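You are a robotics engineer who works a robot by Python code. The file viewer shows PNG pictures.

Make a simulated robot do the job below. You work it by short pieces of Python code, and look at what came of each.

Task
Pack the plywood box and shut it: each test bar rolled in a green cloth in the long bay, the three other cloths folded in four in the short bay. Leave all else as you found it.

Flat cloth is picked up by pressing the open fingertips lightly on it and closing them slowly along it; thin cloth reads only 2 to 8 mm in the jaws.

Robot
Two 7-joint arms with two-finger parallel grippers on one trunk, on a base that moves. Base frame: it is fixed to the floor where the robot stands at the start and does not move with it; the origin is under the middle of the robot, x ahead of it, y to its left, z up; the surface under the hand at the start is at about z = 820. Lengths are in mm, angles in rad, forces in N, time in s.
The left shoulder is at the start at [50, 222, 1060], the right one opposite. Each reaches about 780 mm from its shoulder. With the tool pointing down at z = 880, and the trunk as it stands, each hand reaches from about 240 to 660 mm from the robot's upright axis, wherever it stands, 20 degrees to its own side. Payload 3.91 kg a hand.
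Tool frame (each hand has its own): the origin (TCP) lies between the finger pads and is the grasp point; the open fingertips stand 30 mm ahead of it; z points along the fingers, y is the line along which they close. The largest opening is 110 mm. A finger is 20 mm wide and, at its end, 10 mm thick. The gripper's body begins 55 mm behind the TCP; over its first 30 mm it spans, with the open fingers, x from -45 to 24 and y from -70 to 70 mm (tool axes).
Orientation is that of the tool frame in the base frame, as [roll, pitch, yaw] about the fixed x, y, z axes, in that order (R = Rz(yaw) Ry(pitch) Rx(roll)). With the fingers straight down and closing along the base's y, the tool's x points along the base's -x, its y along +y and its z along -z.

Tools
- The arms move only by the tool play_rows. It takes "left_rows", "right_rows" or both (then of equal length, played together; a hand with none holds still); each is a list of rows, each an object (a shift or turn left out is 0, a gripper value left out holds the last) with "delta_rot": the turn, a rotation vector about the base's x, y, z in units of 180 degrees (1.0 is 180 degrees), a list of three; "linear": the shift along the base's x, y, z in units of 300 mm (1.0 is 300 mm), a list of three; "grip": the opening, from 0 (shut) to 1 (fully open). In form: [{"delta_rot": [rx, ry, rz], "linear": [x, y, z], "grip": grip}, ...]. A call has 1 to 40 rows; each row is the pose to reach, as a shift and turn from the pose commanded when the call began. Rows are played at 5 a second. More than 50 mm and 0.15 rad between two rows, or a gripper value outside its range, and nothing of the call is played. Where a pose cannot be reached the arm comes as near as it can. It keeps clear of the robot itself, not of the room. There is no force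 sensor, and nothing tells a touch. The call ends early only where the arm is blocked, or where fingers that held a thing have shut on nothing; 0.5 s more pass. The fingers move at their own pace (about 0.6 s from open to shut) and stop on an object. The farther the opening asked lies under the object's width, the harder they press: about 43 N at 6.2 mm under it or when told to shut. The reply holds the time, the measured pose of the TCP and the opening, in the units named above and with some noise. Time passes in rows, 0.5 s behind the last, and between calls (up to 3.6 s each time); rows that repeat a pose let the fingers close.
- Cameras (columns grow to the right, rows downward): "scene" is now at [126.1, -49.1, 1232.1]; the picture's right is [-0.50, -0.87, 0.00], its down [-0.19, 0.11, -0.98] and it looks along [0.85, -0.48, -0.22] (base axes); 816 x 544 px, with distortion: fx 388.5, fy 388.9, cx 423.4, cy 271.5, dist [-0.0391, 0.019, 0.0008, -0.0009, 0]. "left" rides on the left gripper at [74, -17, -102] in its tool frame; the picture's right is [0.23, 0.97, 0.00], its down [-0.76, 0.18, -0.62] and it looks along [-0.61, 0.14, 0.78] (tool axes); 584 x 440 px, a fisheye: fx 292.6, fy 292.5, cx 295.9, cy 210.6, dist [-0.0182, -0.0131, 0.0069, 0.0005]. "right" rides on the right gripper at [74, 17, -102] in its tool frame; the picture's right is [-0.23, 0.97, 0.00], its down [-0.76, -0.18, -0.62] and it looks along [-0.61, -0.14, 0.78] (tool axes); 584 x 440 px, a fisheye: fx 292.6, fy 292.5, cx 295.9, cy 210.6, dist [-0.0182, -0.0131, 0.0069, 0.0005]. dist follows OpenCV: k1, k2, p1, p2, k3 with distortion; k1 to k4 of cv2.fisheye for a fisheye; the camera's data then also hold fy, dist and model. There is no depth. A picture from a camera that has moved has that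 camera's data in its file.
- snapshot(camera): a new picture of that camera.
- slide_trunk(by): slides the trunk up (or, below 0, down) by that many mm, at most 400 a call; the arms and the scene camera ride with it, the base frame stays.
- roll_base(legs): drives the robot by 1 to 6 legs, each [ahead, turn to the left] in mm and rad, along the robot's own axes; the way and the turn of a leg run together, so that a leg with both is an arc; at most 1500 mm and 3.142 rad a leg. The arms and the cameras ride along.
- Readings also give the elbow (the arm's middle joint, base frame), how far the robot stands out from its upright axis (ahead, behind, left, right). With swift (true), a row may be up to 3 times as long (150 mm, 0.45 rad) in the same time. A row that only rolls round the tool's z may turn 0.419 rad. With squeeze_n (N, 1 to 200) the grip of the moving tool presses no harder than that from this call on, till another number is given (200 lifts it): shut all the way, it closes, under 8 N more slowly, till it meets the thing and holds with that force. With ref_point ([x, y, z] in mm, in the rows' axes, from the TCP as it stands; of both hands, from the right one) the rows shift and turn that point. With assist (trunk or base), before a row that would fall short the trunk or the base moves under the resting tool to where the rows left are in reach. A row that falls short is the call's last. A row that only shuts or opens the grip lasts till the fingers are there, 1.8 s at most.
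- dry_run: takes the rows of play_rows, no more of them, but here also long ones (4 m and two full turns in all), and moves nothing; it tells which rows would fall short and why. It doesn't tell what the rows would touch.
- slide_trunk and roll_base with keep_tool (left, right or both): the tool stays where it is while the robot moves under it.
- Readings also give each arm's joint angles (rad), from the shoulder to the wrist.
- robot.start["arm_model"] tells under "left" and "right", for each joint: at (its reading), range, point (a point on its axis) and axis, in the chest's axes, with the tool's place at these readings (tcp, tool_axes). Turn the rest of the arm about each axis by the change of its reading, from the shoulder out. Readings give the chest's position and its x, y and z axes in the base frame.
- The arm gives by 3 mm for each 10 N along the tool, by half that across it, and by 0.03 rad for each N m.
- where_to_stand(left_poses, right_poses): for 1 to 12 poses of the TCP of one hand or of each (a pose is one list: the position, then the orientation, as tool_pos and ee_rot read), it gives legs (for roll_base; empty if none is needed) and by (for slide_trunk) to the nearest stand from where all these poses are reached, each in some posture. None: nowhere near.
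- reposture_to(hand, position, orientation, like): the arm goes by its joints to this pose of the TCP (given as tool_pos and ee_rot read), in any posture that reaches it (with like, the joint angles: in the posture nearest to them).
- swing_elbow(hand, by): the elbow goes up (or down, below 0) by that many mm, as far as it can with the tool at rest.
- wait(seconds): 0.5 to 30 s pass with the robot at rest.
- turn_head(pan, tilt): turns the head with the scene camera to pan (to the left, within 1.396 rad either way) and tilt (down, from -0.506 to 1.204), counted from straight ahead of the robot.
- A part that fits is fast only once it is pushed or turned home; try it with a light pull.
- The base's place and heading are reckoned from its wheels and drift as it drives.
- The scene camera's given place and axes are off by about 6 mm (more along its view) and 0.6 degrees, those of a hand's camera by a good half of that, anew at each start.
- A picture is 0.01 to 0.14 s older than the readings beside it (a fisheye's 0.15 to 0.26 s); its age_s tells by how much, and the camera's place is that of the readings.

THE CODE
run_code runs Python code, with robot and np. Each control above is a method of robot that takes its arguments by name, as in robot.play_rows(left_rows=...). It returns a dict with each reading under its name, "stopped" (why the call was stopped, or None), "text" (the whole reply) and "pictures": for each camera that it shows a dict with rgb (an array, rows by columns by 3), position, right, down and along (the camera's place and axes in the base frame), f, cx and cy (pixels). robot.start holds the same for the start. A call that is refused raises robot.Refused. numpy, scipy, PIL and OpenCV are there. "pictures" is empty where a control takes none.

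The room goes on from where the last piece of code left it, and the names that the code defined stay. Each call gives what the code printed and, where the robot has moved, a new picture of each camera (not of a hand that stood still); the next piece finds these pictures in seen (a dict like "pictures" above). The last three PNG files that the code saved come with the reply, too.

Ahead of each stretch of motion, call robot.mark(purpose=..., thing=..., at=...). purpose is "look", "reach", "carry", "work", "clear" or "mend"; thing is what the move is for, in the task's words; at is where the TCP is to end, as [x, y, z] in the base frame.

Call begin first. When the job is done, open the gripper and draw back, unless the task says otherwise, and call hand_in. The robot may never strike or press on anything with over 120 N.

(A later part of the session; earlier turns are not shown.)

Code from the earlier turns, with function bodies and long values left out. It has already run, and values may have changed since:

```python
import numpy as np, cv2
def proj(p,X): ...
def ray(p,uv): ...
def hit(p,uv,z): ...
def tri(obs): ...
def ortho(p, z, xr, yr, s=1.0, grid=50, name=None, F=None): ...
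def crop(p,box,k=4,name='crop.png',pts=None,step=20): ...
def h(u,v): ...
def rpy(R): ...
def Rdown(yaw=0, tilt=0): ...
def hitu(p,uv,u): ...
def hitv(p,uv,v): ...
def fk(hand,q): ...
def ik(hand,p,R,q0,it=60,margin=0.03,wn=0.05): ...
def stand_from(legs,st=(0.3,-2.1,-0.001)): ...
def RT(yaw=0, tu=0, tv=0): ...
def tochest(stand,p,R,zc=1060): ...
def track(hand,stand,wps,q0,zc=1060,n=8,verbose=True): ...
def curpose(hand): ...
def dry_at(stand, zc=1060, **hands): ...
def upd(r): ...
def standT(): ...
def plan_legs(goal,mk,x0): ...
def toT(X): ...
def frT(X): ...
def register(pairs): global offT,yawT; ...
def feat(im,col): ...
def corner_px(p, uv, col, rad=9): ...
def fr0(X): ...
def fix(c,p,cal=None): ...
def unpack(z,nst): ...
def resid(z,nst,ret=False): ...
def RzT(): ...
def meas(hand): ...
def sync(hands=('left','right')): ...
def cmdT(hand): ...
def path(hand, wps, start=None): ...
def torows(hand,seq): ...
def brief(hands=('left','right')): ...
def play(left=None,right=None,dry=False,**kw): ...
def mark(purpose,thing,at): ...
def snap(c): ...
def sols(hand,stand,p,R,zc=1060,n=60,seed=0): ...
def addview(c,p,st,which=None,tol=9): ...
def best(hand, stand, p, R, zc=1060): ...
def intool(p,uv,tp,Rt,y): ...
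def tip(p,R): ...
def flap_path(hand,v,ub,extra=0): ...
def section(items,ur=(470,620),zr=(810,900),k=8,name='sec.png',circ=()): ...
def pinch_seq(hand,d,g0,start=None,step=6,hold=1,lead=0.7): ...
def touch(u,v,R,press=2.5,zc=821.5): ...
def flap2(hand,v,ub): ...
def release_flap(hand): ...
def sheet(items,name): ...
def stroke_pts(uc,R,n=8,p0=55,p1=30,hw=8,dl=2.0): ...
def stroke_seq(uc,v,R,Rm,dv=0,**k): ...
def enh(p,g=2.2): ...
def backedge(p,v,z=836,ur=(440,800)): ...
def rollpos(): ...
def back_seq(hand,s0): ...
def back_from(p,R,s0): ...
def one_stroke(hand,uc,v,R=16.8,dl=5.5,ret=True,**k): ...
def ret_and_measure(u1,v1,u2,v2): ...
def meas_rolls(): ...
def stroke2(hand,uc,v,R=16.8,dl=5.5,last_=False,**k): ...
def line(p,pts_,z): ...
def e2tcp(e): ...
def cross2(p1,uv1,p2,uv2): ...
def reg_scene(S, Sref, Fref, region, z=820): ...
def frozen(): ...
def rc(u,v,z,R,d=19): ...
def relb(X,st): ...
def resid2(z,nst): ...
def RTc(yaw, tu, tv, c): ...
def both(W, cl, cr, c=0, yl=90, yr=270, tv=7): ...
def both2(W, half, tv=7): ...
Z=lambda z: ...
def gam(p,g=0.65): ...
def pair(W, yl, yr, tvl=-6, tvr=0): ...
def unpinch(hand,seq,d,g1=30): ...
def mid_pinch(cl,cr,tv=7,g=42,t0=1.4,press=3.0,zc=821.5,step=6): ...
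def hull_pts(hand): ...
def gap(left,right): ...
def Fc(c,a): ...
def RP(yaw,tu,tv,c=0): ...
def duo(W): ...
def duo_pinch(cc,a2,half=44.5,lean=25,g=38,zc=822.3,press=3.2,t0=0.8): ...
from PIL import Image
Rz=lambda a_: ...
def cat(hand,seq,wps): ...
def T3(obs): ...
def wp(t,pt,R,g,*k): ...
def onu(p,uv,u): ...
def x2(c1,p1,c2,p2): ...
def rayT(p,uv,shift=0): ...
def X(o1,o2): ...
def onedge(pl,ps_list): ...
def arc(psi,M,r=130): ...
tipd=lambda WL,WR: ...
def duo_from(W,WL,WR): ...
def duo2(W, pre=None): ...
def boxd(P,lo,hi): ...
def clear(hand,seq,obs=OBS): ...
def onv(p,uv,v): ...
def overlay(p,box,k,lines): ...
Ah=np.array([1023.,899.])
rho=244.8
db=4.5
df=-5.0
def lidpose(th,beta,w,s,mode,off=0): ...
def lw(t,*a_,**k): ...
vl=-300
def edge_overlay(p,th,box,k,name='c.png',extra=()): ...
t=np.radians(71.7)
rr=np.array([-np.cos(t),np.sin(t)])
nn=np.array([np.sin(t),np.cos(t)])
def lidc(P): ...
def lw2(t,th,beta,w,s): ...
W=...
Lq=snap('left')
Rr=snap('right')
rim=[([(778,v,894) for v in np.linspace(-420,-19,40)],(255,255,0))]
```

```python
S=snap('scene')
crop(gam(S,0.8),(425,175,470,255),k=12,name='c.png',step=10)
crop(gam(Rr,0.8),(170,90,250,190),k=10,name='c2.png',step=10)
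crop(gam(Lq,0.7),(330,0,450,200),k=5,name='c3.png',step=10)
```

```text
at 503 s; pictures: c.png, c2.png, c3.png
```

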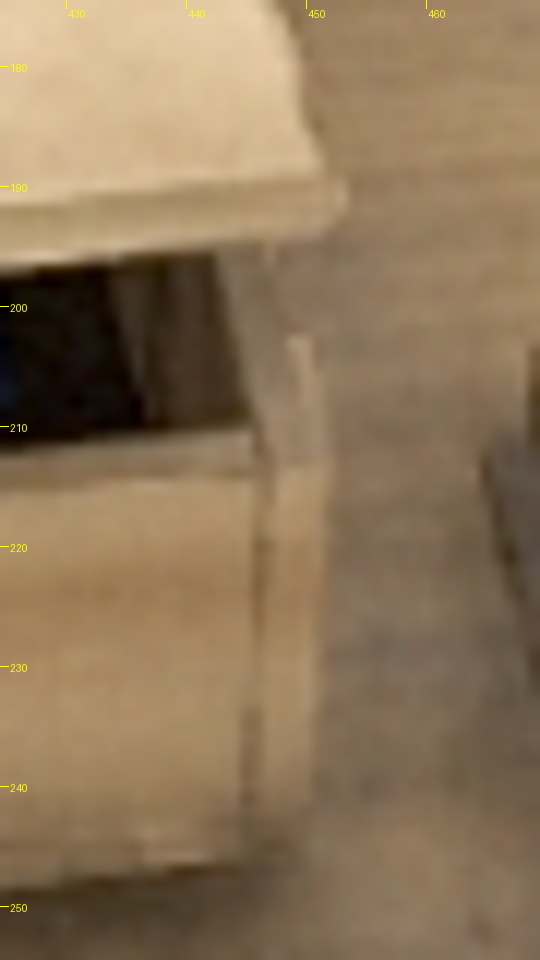

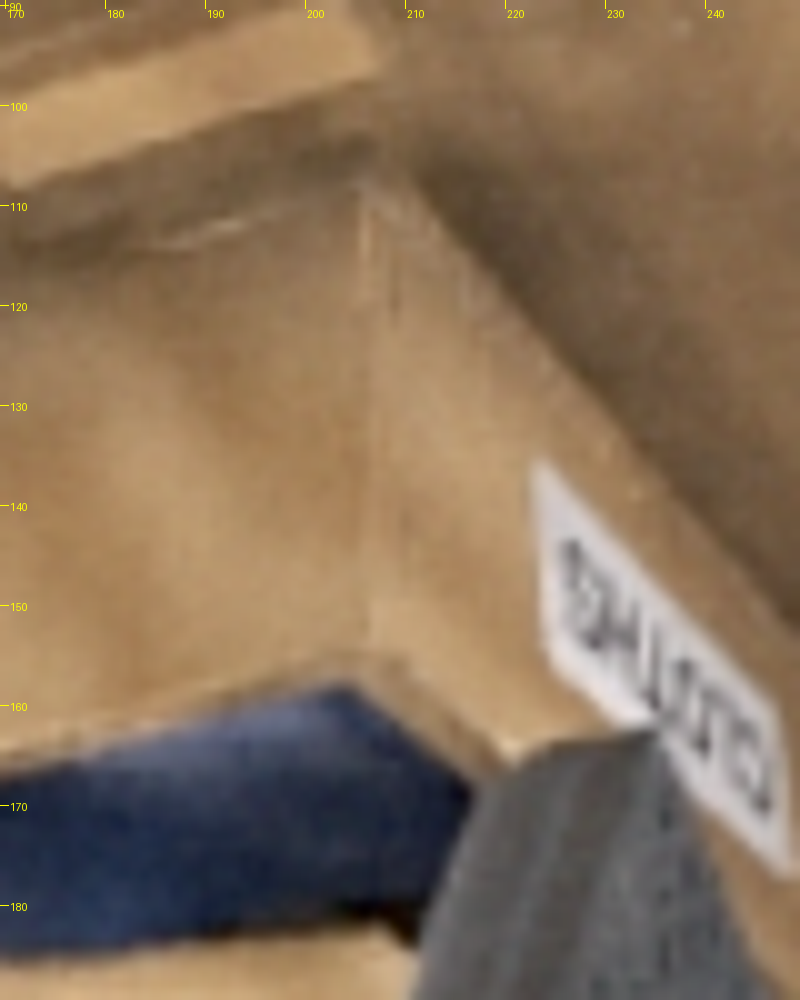

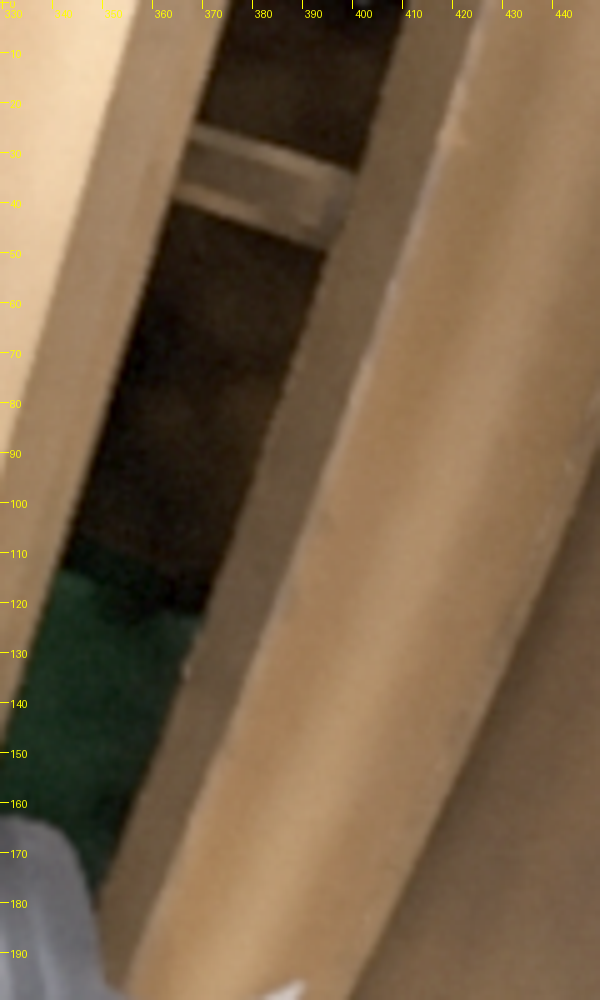

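```python
print('rim corner',X((S,(452,213.5)),(Rr,(207,154))))
print('foot corner',X((S,(450,245.5)),(Rr,(207,106.5))))
print('lid low corner',X((S,(452.8,194)),(Rr,(207.5,182))))
for uv in [(425,3),(402,72),(380,130),(362,175)]:
    print('rim',uv,[np.round(toT(hit(Lq,uv,z)),1).tolist() for z in (892,896,900)])
for uv in [(450,95),(425,140),(402,190)]: print('foot',toT(hit(Lq,uv,820)))
for uv in [(300,231.5),(200,243),(100,254.5)]: print('S rim',[np.round(toT(hit(S,uv,z)),1).tolist() for z in (892,896,900)])
```

```text
rim corner (array([ 783.1, -595.7,  891.8]), np.float64(2.6))
foot corner (array([ 780.6, -595.1,  822. ]), np.float64(4.8))
lid low corner (array([ 785.2, -595.5,  928. ]), np.float64(0.9))
rim (425, 3) [[782.7, -403.8, 892.0], [780.6, -403.0, 896.0], [778.5, -402.2, 900.0]]
rim (402, 72) [[782.5, -363.8, 892.0], [780.4, -364.2, 896.0], [778.3, -364.5, 900.0]]
rim (380, 130) [[782.7, -329.4, 892.0], [780.6, -330.7, 896.0], [778.5, -332.1, 900.0]]
rim (362, 175) [[782.7, -299.6, 892.0], [780.6, -301.9, 896.0], [778.5, -304.1, 900.0]]
foot [ 777.6 -357.9  820. ]
foot [ 781.5 -317.6  820. ]
foot [ 780.8 -270.7  820. ]
S rim [[780.3, -368.3, 892.0], [776.4, -369.4, 896.0], [772.4, -370.6, 900.0]]
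S rim [[781.2, -224.8, 892.0], [777.2, -227.3, 896.0], [773.3, -229.9, 900.0]]
S rim [[782.0, -85.3, 892.0], [778.1, -89.2, 896.0], [774.1, -93.1, 900.0]]
at 503 s; pictures: none, as the robot has not moved
```

```python
Re=RP(90,50,0); y2=np.array([np.cos(np.radians(50)),np.sin(np.radians(50))])
def nw(t,u,z,w=26,R=Re): c_=np.array([u,z])+w/2*y2; return wp(t,(c_[0],vl,c_[1]),R,w)
W=path('left',[nw(0.7,789.5,912),nw(1.3,787,903),nw(1.9,784.3,898),nw(2.5,781,895.5),nw(3.0,768,898)])
print(clear('left',W,{'front':((782.5,-596,820),(791,-17,892))}))
mark('work','box lid',W[-1][0]); r=play(left=W)
Lq=snap('left')
```

```text
{'front': (5, 4), 'table': 87}
!! None {"left joints allow a turn about the tool's z of": [3.665, -2.967]}
left T [ 753.8 -300.5  927.2] off [ 0.5 -0.5 -0. ] rot 0.002 open 26.6 q [1.41, 0.867, -1.937, 2.066, -2.861, 1.152, 0.143] elbow [ 525.   -47.3 1160. ]
t 506.7 chest z 1200.0 stand [ 253.1 -472.2   -2.3]
at 507 s; pictures: scene, left
```

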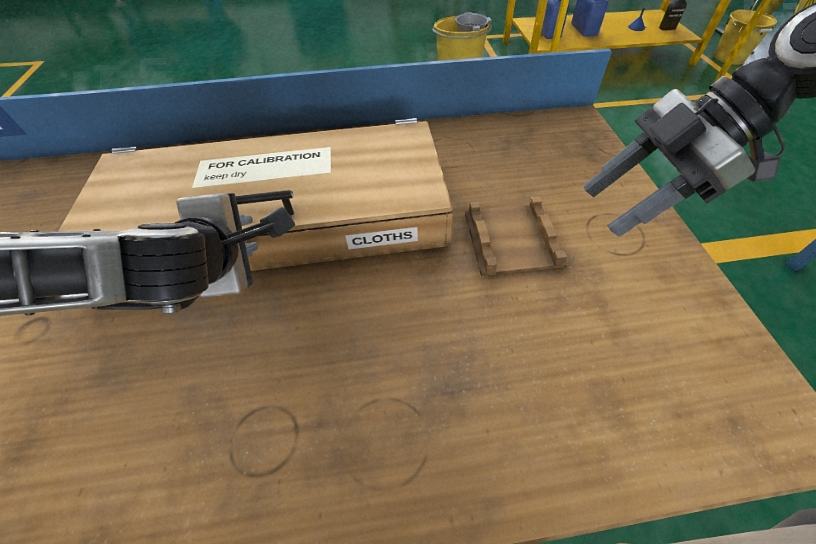

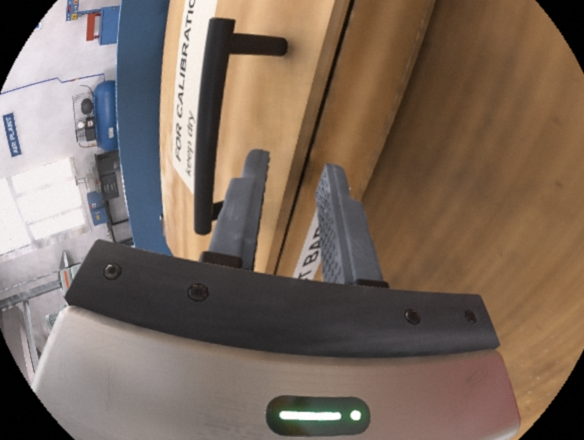

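```python
Rr=snap('right'); S=snap('scene')
crop(gam(Rr,0.75),(70,100,240,225),k=7,name='c.png',step=10)
crop(gam(Lq,0.75),(290,0,390,140),k=7,name='c2.png',step=10)
for uv in [(349,5),(325,90),(305,165)]: pass
```

```text
at 507 s; pictures: c.png, c2.png
```

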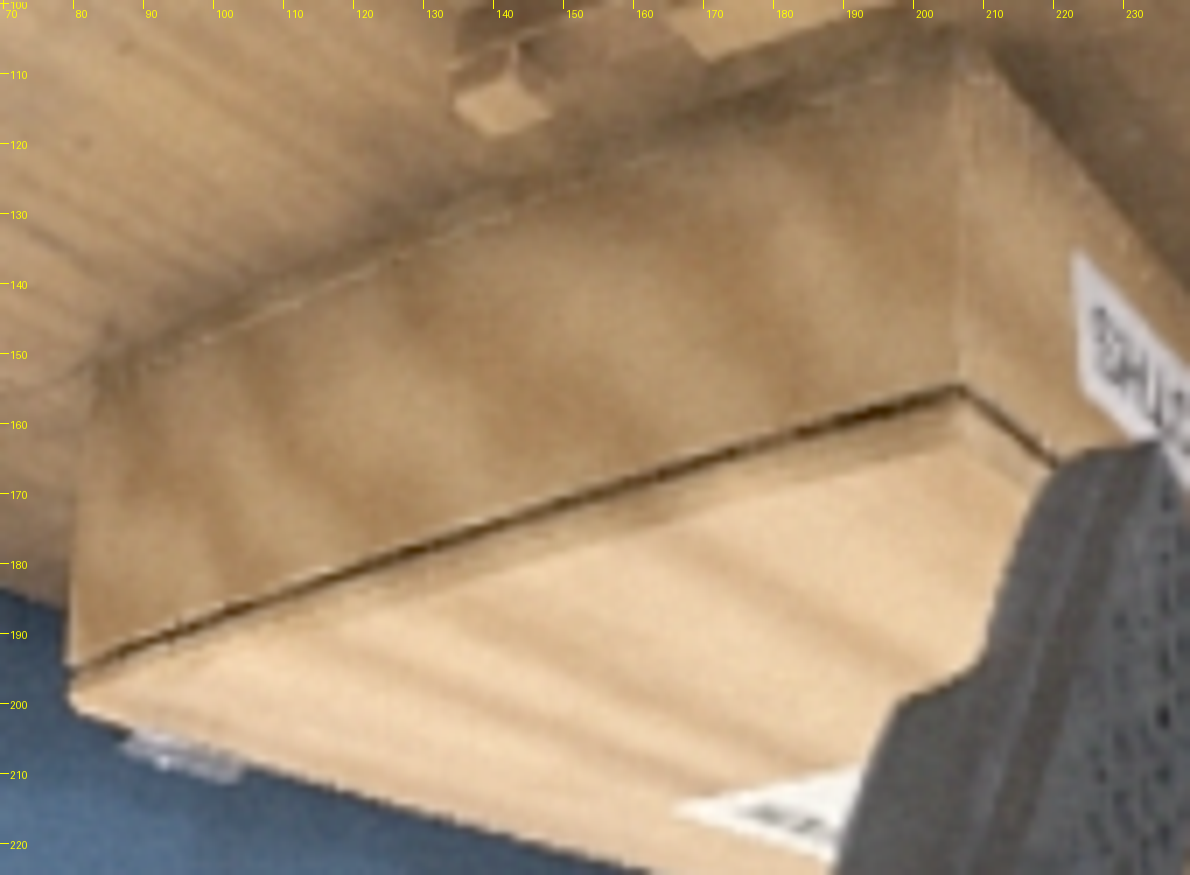

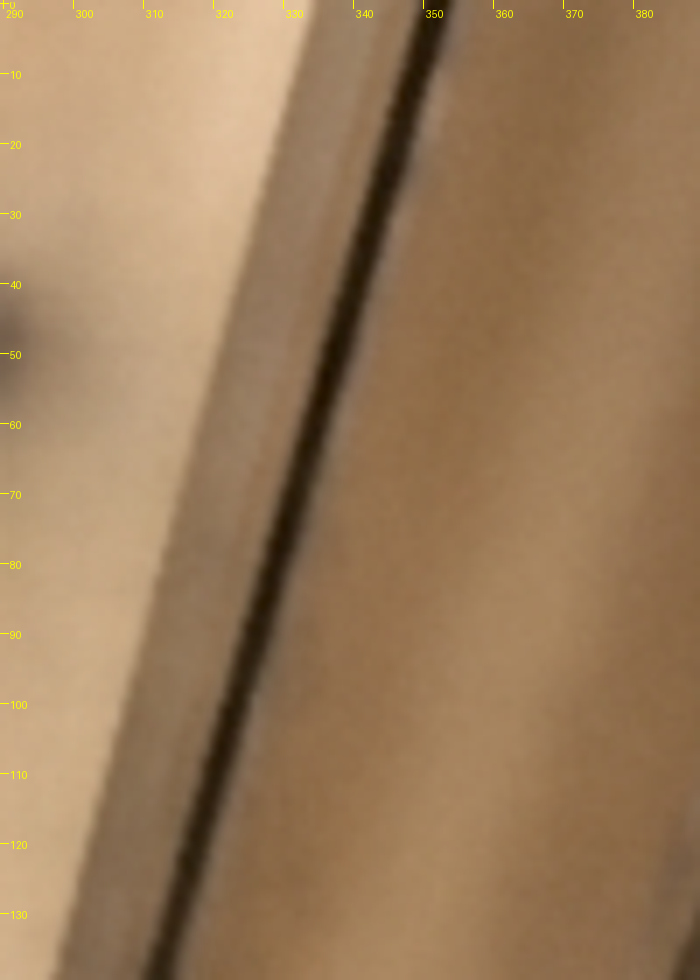

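```python
W=path('left',[wp(0.7,(735,-300,940),RP(90,46,0),30),wp(2.0,(640,-250,1020),RP(90,28,-8),100)])
print(clear('left',W,{'box':((780,-596,820),(1025,-17,905)),'handle':((805,-372,900),(822,-242,945))}))
t_=play(left=W,dry=True)['text'][:300]
if t_.startswith('every'):
    mark('clear','box lid',W[-1][0]); r=play(left=W)
S=snap('scene')
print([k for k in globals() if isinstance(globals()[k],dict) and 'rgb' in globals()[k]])
Image.fromarray(robot.start['pictures']['scene']['rgb']).save('start.png')
```

```text
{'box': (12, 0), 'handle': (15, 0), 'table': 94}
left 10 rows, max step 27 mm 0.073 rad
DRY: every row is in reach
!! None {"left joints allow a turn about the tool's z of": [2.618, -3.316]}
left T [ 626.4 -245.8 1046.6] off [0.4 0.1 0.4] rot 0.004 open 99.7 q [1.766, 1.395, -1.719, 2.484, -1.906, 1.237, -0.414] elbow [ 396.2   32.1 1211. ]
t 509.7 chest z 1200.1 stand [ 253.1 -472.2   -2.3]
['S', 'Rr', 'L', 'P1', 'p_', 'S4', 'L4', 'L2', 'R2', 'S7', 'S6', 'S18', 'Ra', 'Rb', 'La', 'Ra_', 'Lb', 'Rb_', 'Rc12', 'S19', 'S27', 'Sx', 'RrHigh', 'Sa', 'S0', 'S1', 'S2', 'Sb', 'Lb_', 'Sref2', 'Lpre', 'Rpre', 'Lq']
at 510 s; pictures: scene, left, start.png
```

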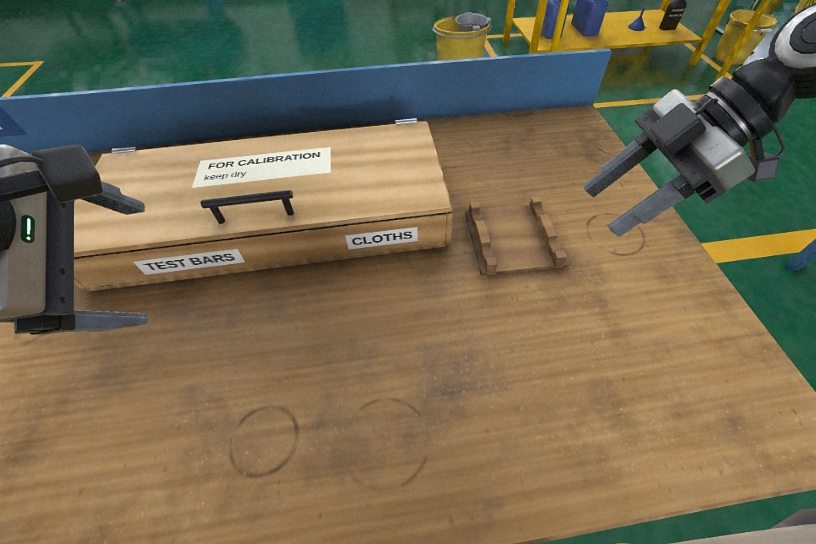

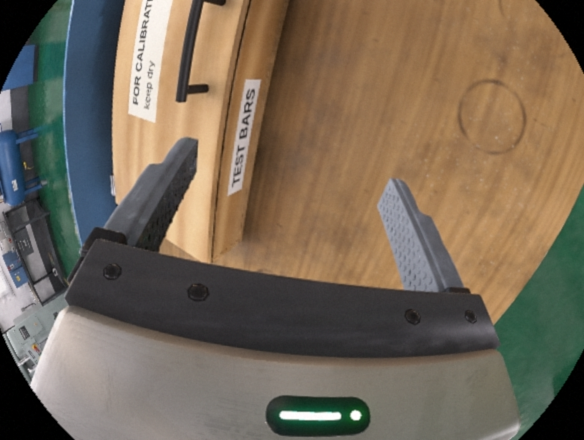

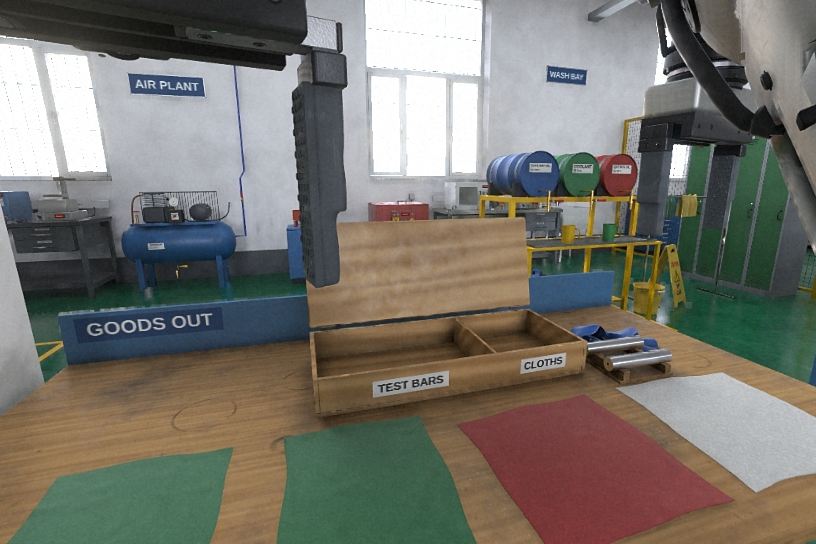

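Request:
hand_in()

```text
Handed in.
```

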